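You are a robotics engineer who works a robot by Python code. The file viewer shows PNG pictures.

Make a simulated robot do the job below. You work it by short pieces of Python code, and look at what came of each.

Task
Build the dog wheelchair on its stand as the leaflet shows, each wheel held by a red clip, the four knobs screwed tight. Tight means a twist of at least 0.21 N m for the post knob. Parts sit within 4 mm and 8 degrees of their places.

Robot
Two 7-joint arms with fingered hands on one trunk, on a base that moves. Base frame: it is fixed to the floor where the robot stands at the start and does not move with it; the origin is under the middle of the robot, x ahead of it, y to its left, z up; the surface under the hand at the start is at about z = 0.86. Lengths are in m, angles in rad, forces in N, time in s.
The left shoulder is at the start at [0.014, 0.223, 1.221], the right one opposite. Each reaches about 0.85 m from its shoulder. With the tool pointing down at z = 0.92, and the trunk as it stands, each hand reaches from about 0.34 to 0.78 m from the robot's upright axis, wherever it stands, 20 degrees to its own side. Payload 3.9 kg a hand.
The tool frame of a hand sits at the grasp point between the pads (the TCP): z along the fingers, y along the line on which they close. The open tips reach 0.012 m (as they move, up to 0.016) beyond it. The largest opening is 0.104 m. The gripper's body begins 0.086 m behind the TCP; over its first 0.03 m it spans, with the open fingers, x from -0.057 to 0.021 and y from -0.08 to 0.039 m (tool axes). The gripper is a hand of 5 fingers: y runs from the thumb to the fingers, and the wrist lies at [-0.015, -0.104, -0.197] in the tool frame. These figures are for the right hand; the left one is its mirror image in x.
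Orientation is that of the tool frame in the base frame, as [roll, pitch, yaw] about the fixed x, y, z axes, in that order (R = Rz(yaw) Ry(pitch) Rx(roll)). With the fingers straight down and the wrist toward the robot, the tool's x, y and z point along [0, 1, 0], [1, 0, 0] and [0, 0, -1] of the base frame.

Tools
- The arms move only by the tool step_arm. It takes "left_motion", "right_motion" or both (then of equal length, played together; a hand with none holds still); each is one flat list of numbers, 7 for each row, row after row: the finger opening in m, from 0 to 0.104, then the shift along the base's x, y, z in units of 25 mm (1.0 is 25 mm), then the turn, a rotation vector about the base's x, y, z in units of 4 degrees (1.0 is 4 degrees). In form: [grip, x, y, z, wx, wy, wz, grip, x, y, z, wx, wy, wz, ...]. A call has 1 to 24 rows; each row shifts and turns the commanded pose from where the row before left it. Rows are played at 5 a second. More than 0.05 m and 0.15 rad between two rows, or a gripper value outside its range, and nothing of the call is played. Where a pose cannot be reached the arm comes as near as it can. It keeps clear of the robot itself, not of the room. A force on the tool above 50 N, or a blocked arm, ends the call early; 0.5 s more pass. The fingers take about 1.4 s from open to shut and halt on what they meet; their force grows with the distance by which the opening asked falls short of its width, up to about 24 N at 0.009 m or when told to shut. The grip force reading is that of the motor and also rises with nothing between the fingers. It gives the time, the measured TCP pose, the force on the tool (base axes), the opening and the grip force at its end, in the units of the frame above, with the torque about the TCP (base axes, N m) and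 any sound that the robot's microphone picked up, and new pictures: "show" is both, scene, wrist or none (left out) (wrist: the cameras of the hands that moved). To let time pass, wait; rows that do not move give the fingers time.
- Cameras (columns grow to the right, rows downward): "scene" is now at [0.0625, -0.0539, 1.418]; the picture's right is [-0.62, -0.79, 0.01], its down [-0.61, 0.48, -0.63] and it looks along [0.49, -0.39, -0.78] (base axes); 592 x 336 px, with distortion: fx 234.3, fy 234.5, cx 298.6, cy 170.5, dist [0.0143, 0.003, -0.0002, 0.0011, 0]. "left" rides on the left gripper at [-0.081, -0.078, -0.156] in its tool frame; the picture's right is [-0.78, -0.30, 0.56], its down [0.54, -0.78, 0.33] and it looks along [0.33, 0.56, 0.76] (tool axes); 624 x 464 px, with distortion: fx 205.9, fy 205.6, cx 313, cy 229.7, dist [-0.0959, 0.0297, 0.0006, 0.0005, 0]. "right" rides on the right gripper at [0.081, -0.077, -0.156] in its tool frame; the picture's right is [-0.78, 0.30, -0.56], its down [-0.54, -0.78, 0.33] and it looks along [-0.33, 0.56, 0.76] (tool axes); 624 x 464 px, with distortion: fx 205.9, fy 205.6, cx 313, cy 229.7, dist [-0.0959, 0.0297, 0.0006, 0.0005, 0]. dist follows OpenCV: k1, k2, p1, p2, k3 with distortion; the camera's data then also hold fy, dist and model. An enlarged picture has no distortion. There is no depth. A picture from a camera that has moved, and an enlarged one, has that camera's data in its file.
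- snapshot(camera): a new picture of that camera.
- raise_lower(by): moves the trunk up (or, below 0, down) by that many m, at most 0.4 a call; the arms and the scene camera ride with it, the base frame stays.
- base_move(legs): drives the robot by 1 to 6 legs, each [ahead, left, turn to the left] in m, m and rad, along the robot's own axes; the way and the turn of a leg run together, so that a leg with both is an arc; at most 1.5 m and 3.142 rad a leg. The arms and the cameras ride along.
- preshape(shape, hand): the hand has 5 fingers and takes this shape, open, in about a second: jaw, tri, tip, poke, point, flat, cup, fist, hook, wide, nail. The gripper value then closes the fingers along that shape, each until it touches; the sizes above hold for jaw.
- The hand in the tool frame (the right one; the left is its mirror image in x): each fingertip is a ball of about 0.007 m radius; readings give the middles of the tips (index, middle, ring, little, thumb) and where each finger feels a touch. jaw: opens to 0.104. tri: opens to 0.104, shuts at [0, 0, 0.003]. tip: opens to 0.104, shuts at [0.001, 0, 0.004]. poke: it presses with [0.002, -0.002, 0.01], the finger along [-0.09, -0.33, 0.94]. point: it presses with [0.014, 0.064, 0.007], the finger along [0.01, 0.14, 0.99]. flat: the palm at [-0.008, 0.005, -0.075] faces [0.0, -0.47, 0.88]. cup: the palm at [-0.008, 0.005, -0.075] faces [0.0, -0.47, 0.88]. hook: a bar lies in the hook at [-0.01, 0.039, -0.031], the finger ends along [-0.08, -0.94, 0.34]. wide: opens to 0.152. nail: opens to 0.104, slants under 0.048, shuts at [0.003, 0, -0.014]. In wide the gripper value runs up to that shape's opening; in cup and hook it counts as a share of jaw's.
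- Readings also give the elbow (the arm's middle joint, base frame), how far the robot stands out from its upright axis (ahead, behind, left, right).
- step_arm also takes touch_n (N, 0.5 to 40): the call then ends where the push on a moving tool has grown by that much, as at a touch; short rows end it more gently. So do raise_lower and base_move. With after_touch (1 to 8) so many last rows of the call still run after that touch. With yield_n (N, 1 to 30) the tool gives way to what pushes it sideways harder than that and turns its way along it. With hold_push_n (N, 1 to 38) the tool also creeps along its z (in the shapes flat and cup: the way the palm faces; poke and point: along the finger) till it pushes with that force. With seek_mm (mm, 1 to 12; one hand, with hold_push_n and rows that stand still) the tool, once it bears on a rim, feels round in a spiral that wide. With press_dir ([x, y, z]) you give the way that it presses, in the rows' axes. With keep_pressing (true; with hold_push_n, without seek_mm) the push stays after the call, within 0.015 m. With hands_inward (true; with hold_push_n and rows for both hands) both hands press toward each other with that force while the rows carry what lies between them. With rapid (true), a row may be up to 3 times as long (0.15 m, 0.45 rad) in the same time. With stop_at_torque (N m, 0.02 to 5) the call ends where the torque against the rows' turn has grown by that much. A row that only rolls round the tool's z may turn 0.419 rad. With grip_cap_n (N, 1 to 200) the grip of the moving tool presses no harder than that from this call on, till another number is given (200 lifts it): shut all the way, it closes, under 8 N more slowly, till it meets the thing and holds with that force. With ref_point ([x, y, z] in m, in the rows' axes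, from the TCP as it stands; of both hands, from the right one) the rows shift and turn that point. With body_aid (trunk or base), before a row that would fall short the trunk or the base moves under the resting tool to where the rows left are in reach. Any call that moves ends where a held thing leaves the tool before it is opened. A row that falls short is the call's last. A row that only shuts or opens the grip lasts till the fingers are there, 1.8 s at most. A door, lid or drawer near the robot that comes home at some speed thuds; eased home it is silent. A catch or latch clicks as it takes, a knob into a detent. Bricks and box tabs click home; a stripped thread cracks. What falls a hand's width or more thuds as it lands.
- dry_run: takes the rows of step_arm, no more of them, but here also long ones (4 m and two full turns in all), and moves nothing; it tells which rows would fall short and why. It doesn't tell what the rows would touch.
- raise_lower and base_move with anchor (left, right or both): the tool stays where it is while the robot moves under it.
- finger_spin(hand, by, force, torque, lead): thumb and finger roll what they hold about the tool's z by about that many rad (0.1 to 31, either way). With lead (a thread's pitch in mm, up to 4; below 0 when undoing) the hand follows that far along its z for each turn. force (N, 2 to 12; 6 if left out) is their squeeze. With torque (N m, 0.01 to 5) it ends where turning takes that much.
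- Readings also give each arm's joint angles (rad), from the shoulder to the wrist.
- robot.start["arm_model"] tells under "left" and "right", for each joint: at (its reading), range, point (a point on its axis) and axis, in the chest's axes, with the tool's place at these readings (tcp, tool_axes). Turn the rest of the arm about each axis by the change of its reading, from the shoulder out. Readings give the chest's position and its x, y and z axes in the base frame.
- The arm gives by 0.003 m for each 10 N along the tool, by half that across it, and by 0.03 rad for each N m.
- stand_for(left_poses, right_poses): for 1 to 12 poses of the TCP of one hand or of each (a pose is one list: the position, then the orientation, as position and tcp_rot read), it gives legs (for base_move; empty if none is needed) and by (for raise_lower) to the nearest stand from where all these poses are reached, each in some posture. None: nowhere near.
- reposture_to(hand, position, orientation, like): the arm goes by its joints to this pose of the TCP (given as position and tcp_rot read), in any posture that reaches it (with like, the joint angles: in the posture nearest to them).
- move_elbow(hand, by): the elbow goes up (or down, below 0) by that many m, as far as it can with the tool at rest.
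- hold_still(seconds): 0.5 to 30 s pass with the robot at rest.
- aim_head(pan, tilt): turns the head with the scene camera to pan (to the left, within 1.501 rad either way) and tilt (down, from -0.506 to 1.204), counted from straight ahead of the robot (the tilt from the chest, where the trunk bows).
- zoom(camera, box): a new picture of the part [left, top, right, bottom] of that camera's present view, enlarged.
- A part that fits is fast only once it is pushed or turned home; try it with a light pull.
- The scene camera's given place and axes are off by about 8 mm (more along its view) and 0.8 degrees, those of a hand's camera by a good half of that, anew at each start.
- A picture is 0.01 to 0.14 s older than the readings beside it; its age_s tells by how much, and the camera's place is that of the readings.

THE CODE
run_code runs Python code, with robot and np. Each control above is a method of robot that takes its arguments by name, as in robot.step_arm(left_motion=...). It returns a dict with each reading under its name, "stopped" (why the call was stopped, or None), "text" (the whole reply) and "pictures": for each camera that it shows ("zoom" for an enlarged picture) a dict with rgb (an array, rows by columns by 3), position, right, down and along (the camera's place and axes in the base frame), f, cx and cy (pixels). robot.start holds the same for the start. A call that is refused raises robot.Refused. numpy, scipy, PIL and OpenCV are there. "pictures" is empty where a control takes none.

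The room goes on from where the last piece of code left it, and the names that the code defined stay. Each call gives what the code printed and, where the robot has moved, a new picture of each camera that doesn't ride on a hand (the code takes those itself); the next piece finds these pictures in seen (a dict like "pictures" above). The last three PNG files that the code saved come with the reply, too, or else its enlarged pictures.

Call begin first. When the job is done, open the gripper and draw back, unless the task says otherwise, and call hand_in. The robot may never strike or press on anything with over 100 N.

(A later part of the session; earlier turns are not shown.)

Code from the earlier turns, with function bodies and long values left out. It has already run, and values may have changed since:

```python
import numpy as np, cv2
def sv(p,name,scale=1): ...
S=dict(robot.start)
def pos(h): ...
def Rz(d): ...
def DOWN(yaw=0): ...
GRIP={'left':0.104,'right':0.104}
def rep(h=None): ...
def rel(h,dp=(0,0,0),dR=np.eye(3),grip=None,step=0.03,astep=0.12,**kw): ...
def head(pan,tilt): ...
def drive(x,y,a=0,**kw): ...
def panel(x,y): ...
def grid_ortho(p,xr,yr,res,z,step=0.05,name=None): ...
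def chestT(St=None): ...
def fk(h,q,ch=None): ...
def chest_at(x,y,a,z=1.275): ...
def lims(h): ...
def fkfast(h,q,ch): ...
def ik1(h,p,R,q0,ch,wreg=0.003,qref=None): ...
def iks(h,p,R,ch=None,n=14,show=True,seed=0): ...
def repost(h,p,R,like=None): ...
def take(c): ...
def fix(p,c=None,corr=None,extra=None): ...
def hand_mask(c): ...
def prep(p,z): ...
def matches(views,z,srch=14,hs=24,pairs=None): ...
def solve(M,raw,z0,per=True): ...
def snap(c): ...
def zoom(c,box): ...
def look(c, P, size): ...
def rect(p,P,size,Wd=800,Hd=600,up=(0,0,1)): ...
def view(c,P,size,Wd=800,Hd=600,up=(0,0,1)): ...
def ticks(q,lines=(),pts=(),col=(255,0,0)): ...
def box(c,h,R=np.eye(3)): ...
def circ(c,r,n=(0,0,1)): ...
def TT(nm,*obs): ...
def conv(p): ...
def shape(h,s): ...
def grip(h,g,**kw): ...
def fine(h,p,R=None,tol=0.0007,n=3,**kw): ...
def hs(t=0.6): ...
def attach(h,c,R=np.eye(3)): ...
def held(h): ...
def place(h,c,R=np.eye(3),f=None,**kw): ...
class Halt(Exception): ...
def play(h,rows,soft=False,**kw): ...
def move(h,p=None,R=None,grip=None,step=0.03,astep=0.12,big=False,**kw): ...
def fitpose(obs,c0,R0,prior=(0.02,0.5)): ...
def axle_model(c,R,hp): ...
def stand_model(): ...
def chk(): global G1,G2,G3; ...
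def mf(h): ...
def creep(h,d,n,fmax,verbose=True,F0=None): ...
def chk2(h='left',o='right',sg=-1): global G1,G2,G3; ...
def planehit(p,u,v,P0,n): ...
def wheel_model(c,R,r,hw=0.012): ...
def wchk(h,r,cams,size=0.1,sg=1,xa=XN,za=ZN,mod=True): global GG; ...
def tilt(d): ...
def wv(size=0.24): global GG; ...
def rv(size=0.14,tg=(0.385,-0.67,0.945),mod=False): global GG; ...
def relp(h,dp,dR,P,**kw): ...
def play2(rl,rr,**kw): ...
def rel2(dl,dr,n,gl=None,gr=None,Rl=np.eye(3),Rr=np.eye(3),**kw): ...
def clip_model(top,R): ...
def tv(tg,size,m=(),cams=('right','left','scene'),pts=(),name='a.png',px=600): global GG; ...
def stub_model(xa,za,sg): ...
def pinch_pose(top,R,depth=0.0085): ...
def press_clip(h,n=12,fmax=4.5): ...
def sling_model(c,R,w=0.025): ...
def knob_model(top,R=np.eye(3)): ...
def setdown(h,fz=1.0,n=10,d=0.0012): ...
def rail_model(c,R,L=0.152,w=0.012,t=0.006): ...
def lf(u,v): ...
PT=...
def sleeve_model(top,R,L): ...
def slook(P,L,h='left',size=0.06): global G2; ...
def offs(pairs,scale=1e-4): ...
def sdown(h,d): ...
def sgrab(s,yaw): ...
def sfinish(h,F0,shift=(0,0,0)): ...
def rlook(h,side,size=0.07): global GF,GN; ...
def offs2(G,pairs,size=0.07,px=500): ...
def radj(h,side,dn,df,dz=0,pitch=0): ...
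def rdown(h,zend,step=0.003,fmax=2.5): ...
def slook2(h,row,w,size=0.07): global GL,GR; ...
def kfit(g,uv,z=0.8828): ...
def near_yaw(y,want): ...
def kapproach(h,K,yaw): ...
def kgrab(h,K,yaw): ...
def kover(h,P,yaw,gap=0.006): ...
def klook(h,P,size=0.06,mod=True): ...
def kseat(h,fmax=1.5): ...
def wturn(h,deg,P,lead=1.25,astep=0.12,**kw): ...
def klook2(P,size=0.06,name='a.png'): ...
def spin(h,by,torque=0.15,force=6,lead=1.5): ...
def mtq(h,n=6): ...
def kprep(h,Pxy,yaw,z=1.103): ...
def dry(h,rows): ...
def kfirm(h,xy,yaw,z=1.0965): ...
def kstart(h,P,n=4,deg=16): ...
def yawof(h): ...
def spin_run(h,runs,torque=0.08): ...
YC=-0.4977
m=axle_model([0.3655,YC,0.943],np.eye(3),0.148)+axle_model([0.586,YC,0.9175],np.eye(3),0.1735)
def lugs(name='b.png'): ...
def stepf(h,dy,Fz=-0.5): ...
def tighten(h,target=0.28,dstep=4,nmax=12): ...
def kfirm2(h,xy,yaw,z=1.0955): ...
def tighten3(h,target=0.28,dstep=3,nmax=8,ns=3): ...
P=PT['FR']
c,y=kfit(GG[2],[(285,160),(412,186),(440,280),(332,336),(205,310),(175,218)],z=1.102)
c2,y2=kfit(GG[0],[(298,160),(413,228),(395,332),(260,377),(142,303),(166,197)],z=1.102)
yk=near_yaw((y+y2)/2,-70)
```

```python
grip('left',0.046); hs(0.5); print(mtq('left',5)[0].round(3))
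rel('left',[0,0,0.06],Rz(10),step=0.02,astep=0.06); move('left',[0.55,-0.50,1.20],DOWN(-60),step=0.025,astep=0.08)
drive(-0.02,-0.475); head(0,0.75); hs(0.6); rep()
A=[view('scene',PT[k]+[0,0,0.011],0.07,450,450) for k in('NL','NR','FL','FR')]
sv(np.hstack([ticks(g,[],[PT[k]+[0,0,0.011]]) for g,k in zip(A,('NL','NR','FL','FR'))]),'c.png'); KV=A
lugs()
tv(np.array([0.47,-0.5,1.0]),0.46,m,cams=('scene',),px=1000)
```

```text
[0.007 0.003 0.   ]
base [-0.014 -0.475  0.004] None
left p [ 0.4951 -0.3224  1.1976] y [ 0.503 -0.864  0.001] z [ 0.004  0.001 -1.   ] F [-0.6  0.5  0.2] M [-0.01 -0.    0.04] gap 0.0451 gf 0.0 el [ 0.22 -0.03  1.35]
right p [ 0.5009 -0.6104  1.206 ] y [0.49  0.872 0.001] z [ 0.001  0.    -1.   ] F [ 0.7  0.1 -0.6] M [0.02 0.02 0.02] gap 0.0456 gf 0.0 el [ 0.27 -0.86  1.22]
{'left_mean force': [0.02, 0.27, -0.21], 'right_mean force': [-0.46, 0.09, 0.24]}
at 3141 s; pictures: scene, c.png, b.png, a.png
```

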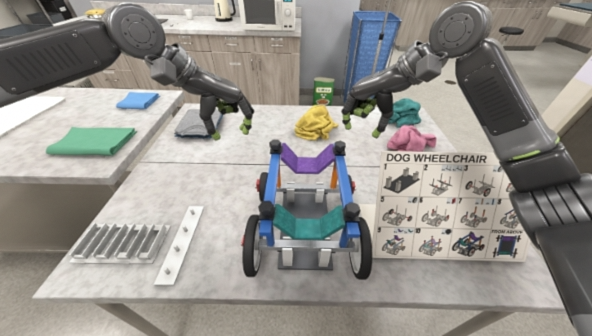

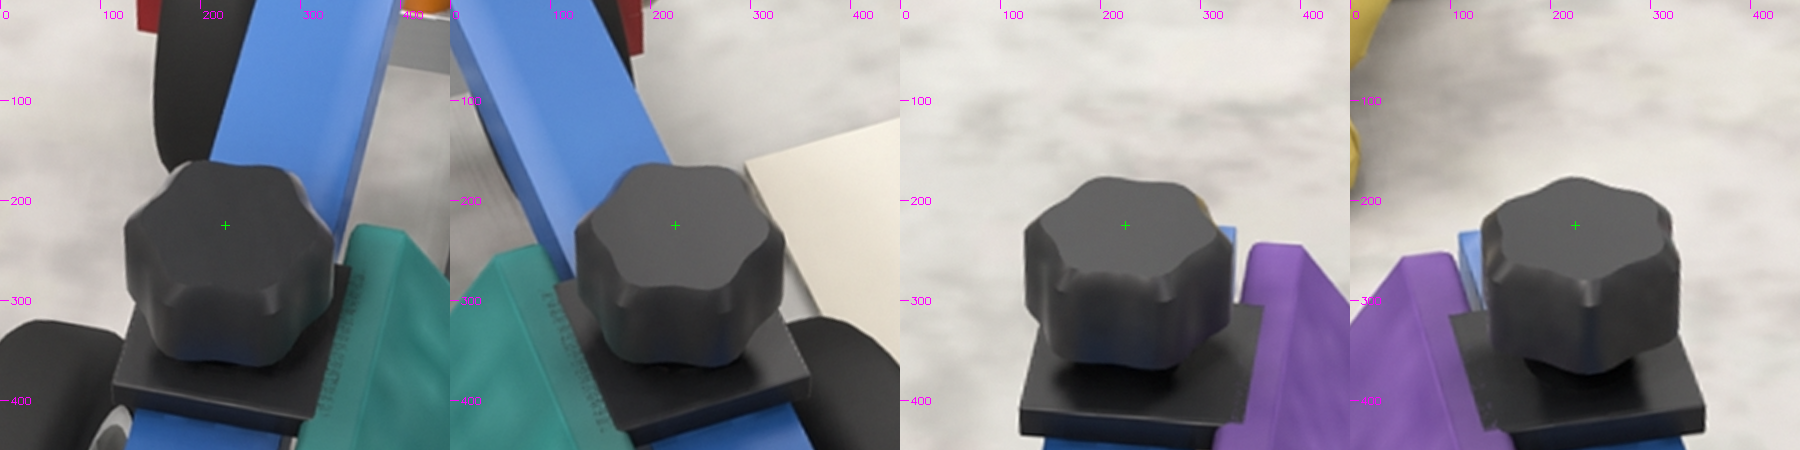

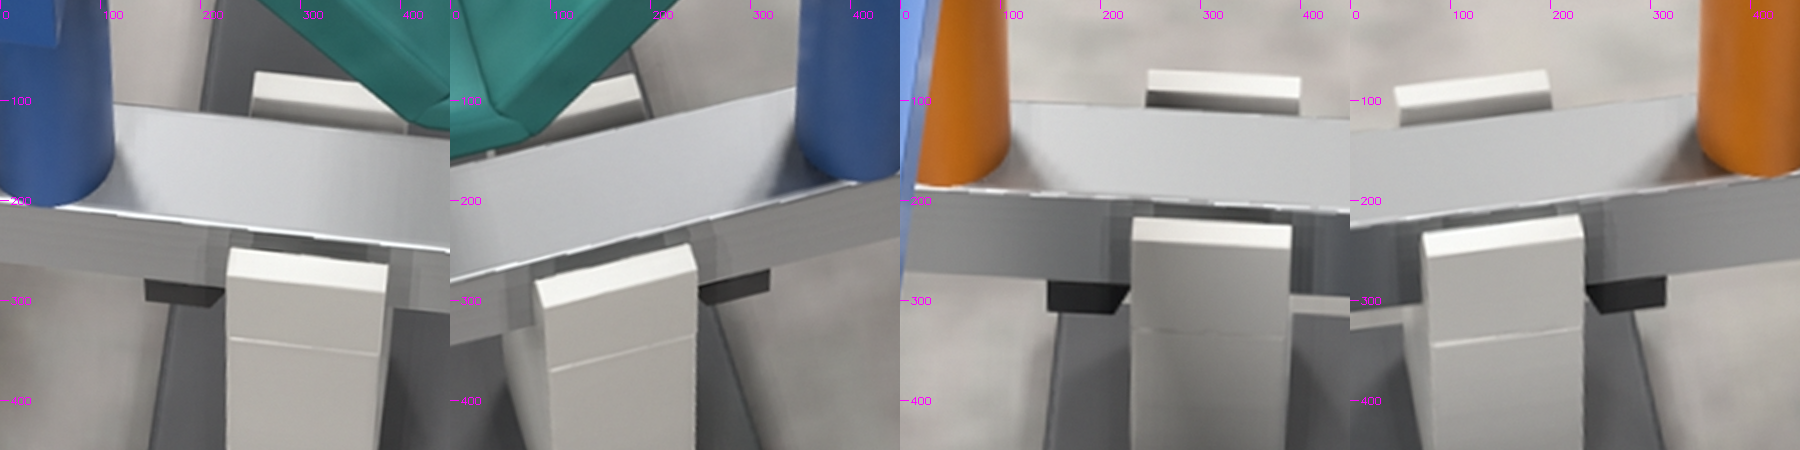

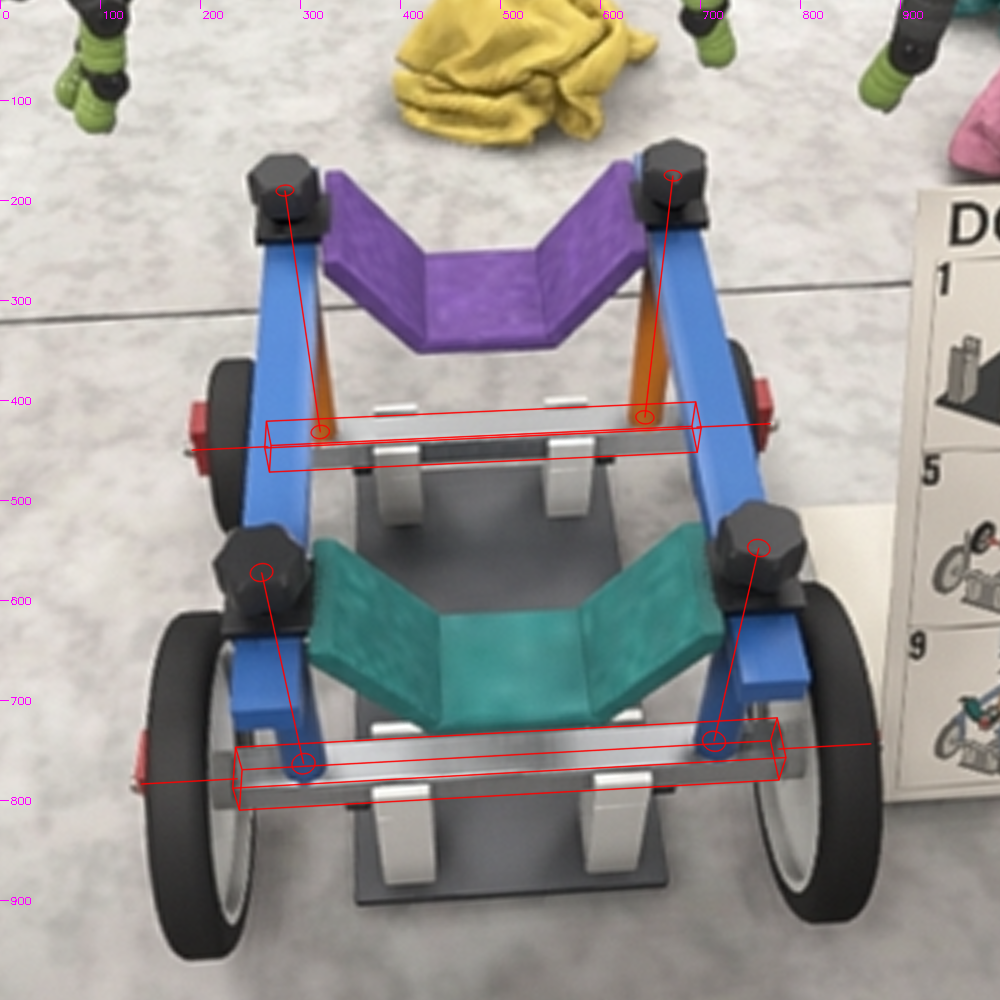

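```python
move('left',[0.50,-0.16,1.12],DOWN(-70),step=0.025,astep=0.08)
move('right',[0.40,-0.76,1.19],DOWN(60),step=0.025,astep=0.08); hs(0.6)
C={'NL':(0.3655,YC+0.152,0.945),'FL':(0.586,YC+0.152,0.92),'NR':(0.3655,YC-0.152,0.945),'FR':(0.586,YC-0.152,0.92)}
A=[view('left',np.array(C['NL']),0.08,450,450),view('left',np.array(C['FL']),0.08,450,450),view('right',np.array(C['NR']),0.08,450,450),view('right',np.array(C['FR']),0.08,450,450)]
sv(np.hstack([ticks(g,[],[]) for g in A]),'c.png')
tv(np.array([0.47,-0.48,0.99]),0.42,cams=('left','right'),px=800)
```

```text
at 3147 s; pictures: scene, c.png, a.png
```

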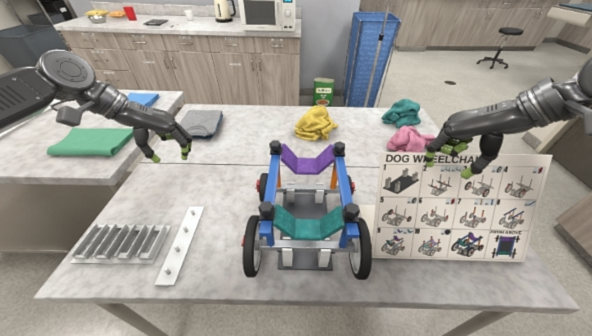

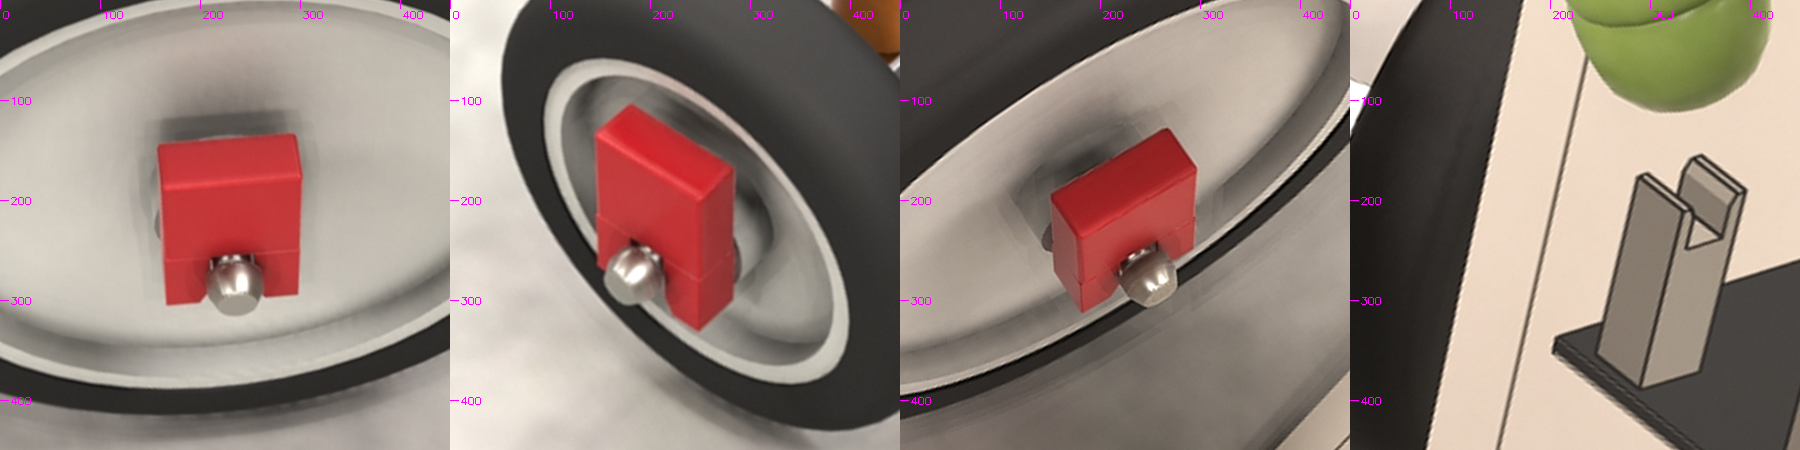

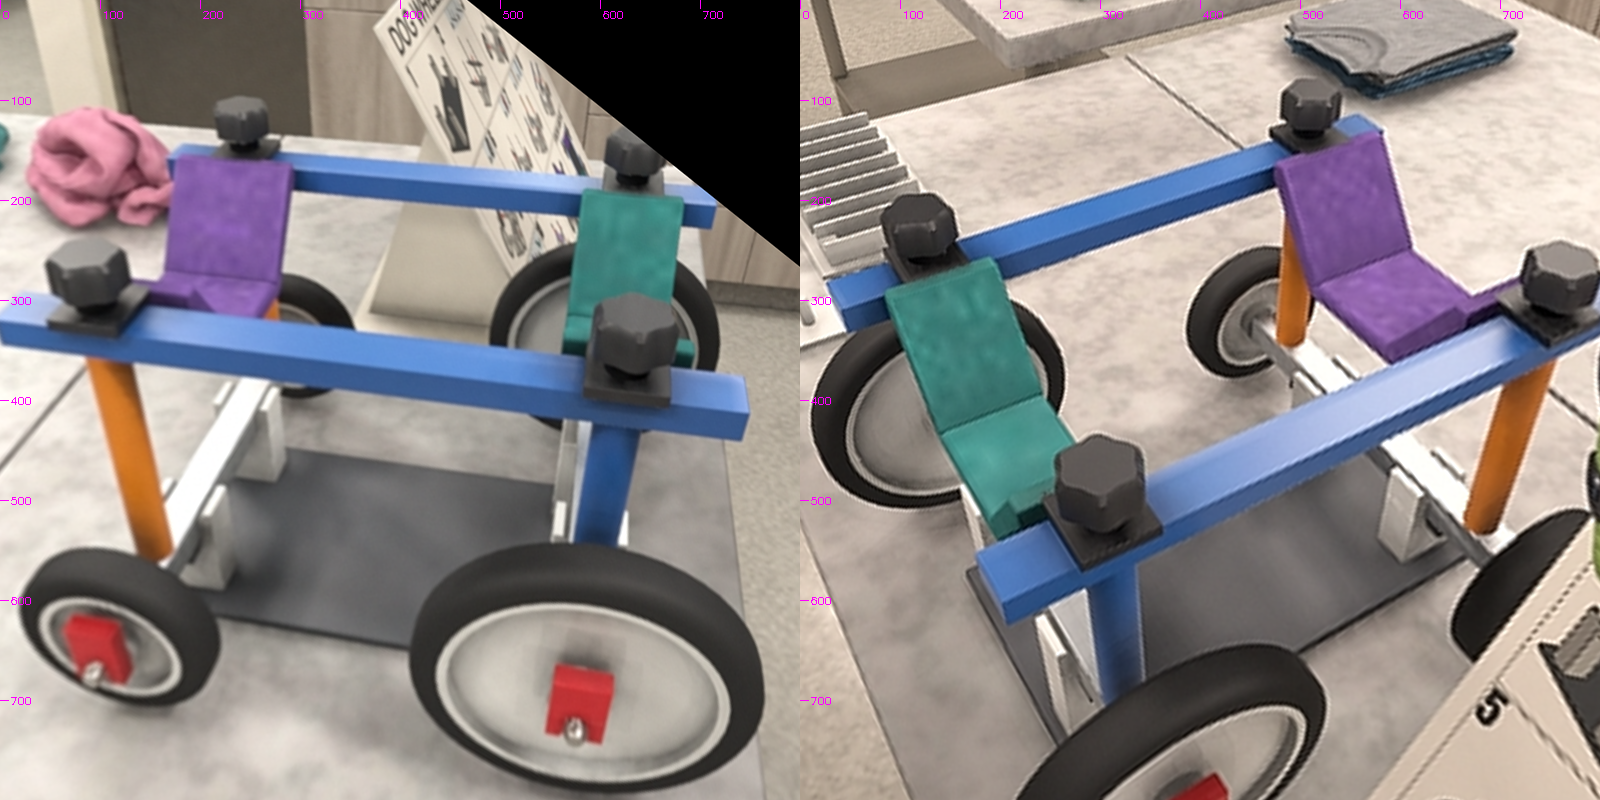

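```python
move('left',[0.45,-0.20,1.21],DOWN(-50),step=0.025,astep=0.08)
move('right',[0.42,-0.85,1.26],DOWN(50),step=0.025,astep=0.08)
drive(-0.03,-0.72); head(-0.05,0.75); hs(0.6)
A=[view('scene',np.array(C['FR']),0.09,600,600),view('scene',np.array(C['NR']),0.09,600,600)]
sv(np.hstack([ticks(g,[],[]) for g in A]),'c.png')
sv(view('scene',np.array([0.455,-0.89,0.985]),0.5,1400,1000)['rgb'],'a.png')
```

```text
base [-0.036 -0.714  0.004] None
at 3155 s; pictures: scene, c.png, a.png
```

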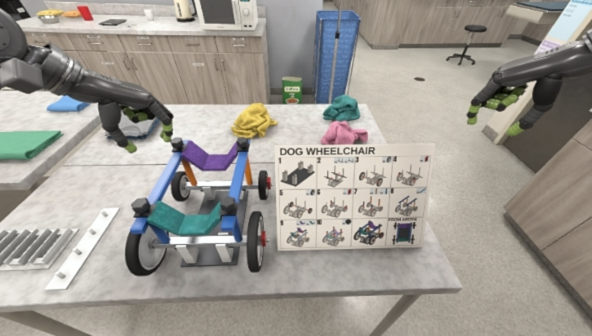

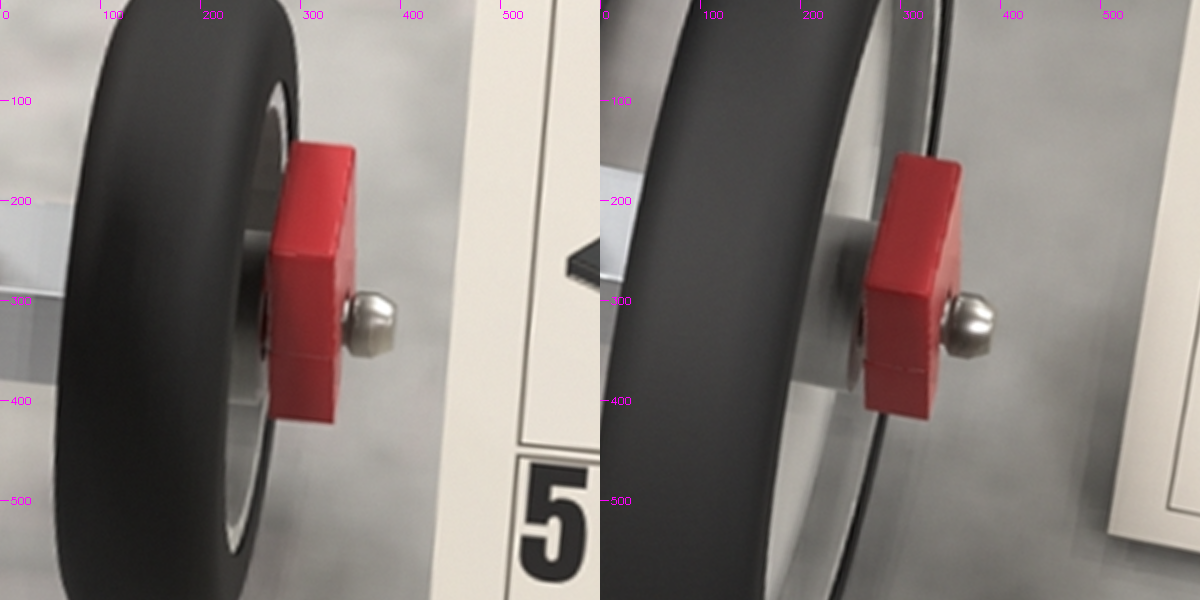

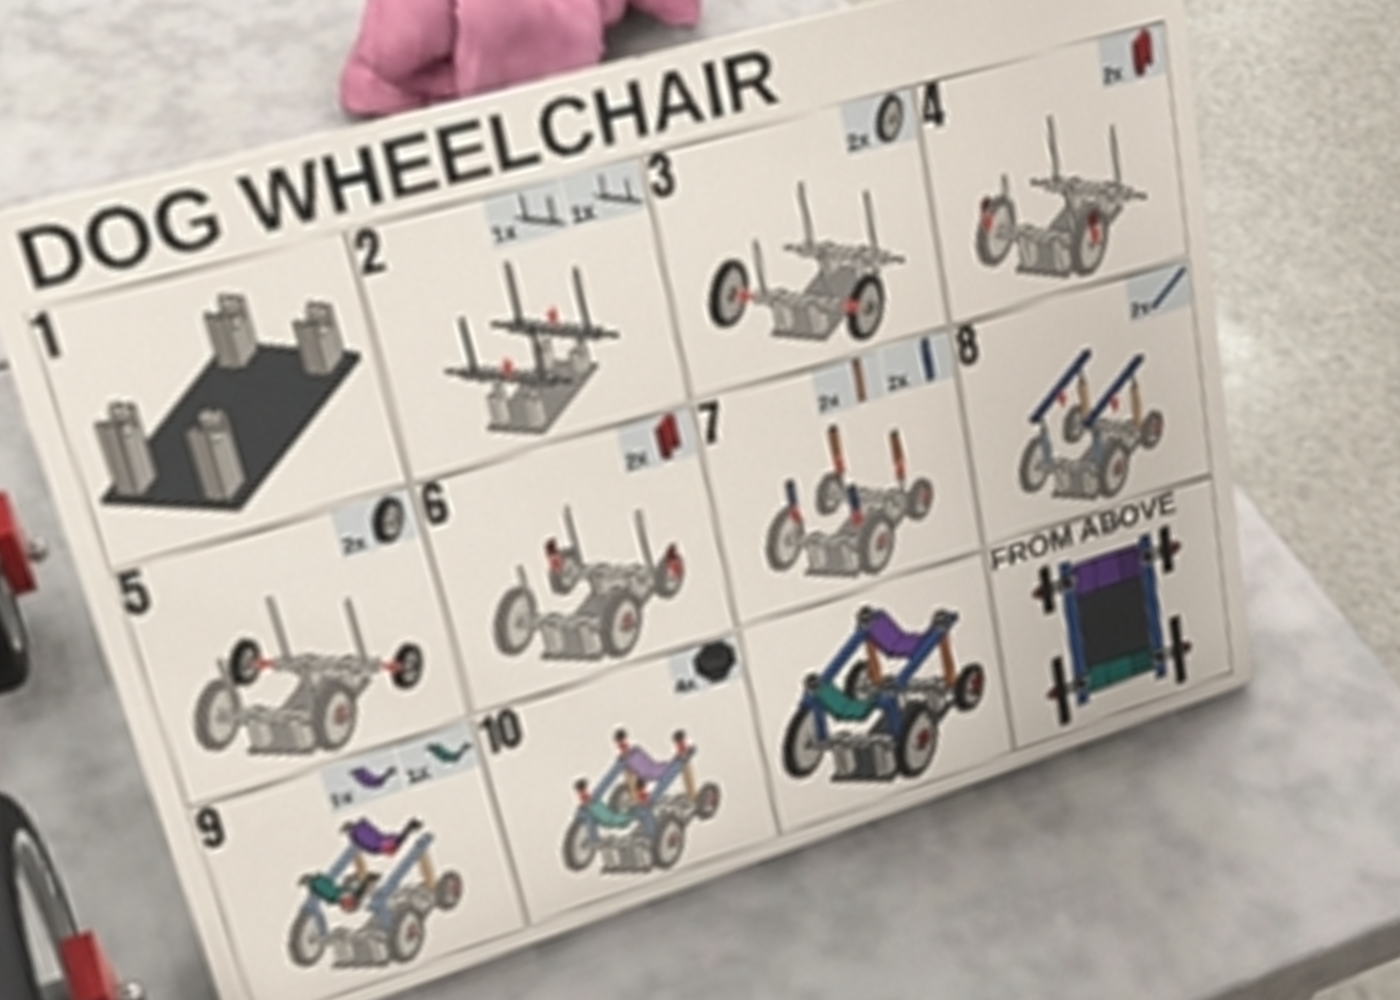

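```python
drive(-0.125,-0.49)
for h in('left','right'):
    shape(h,'jaw'); grip(h,0.09,grip_cap_n=200)
head(0,0.7); hs(3); rep()
lugs()
tv(np.array([0.47,-0.5,1.0]),0.46,m,cams=('scene',),px=900)
```

```text
base [-0.122 -0.489 -0.001] None
left p [ 0.3439 -0.2175  1.2106] y [ 0.64  -0.769 -0.002] z [-0.001  0.001 -1.   ] F [ 0.5 -0.5 -0.8] M [ 0.    0.05 -0.04] gap 0.0893 gf 0.0 el [0.03 0.02 1.33]
right p [ 0.3166 -0.8682  1.259 ] y [ 0.644  0.765 -0.005] z [-0.007 -0.    -1.   ] F [ 0.3  0.2 -0.6] M [0.   0.   0.04] gap 0.0914 gf 0.1 el [ 0.05 -1.    1.24]
{'left_mean force': [0.07, 0.11, -0.04], 'right_mean force': [0.21, -0.06, 0.13]}
at 3166 s; pictures: scene, b.png, a.png
```

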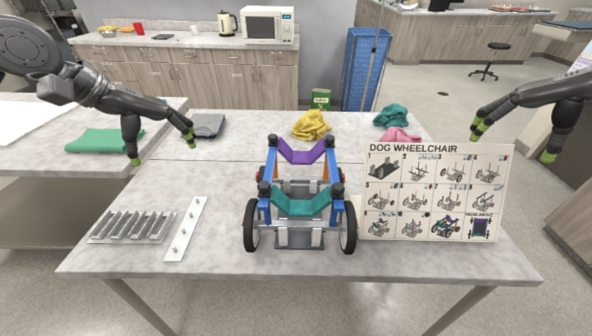

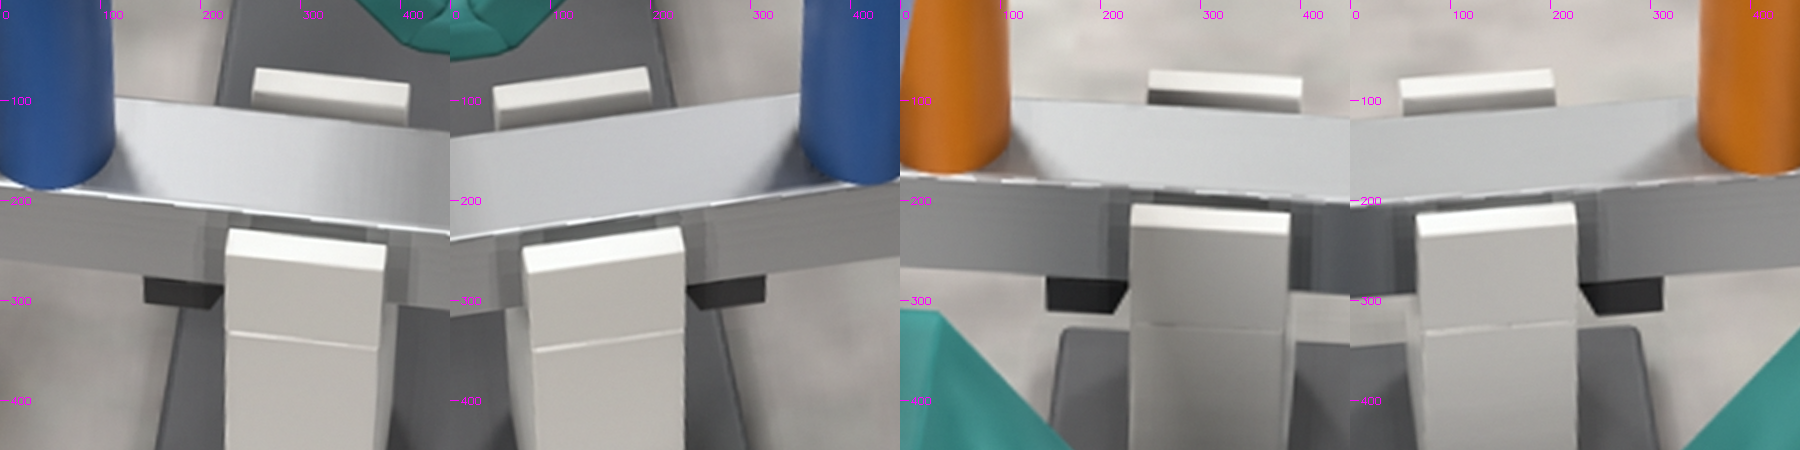

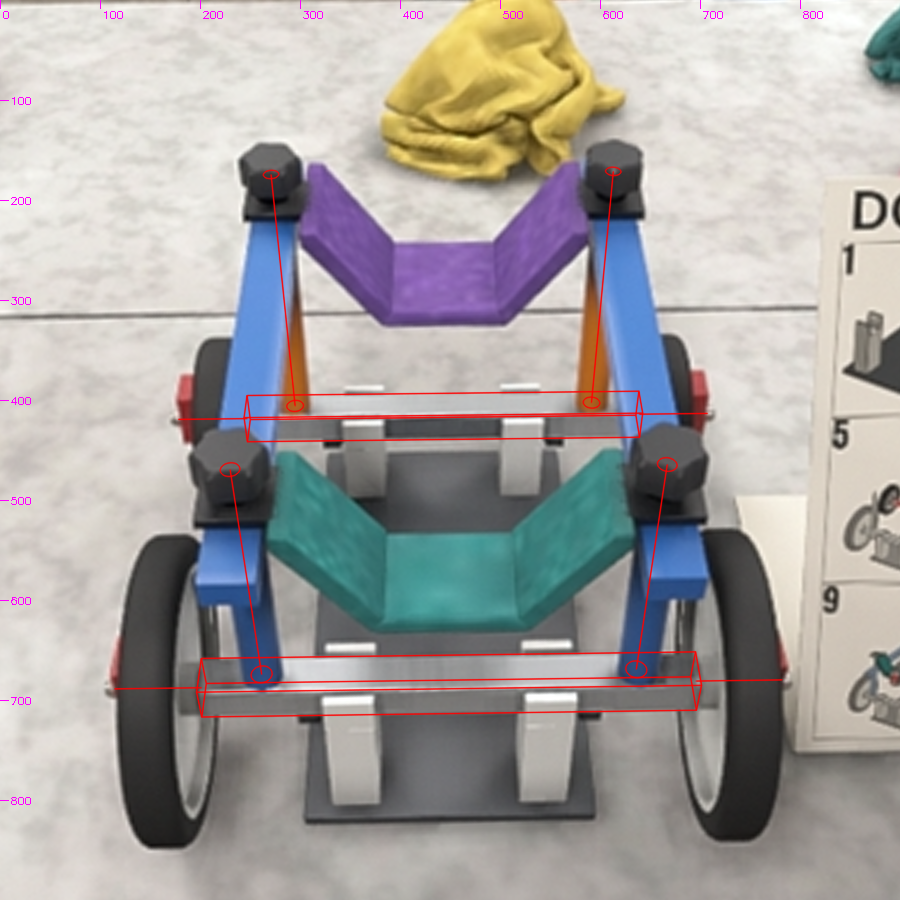

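Request:
hand_in()

```text
Handed in.
```

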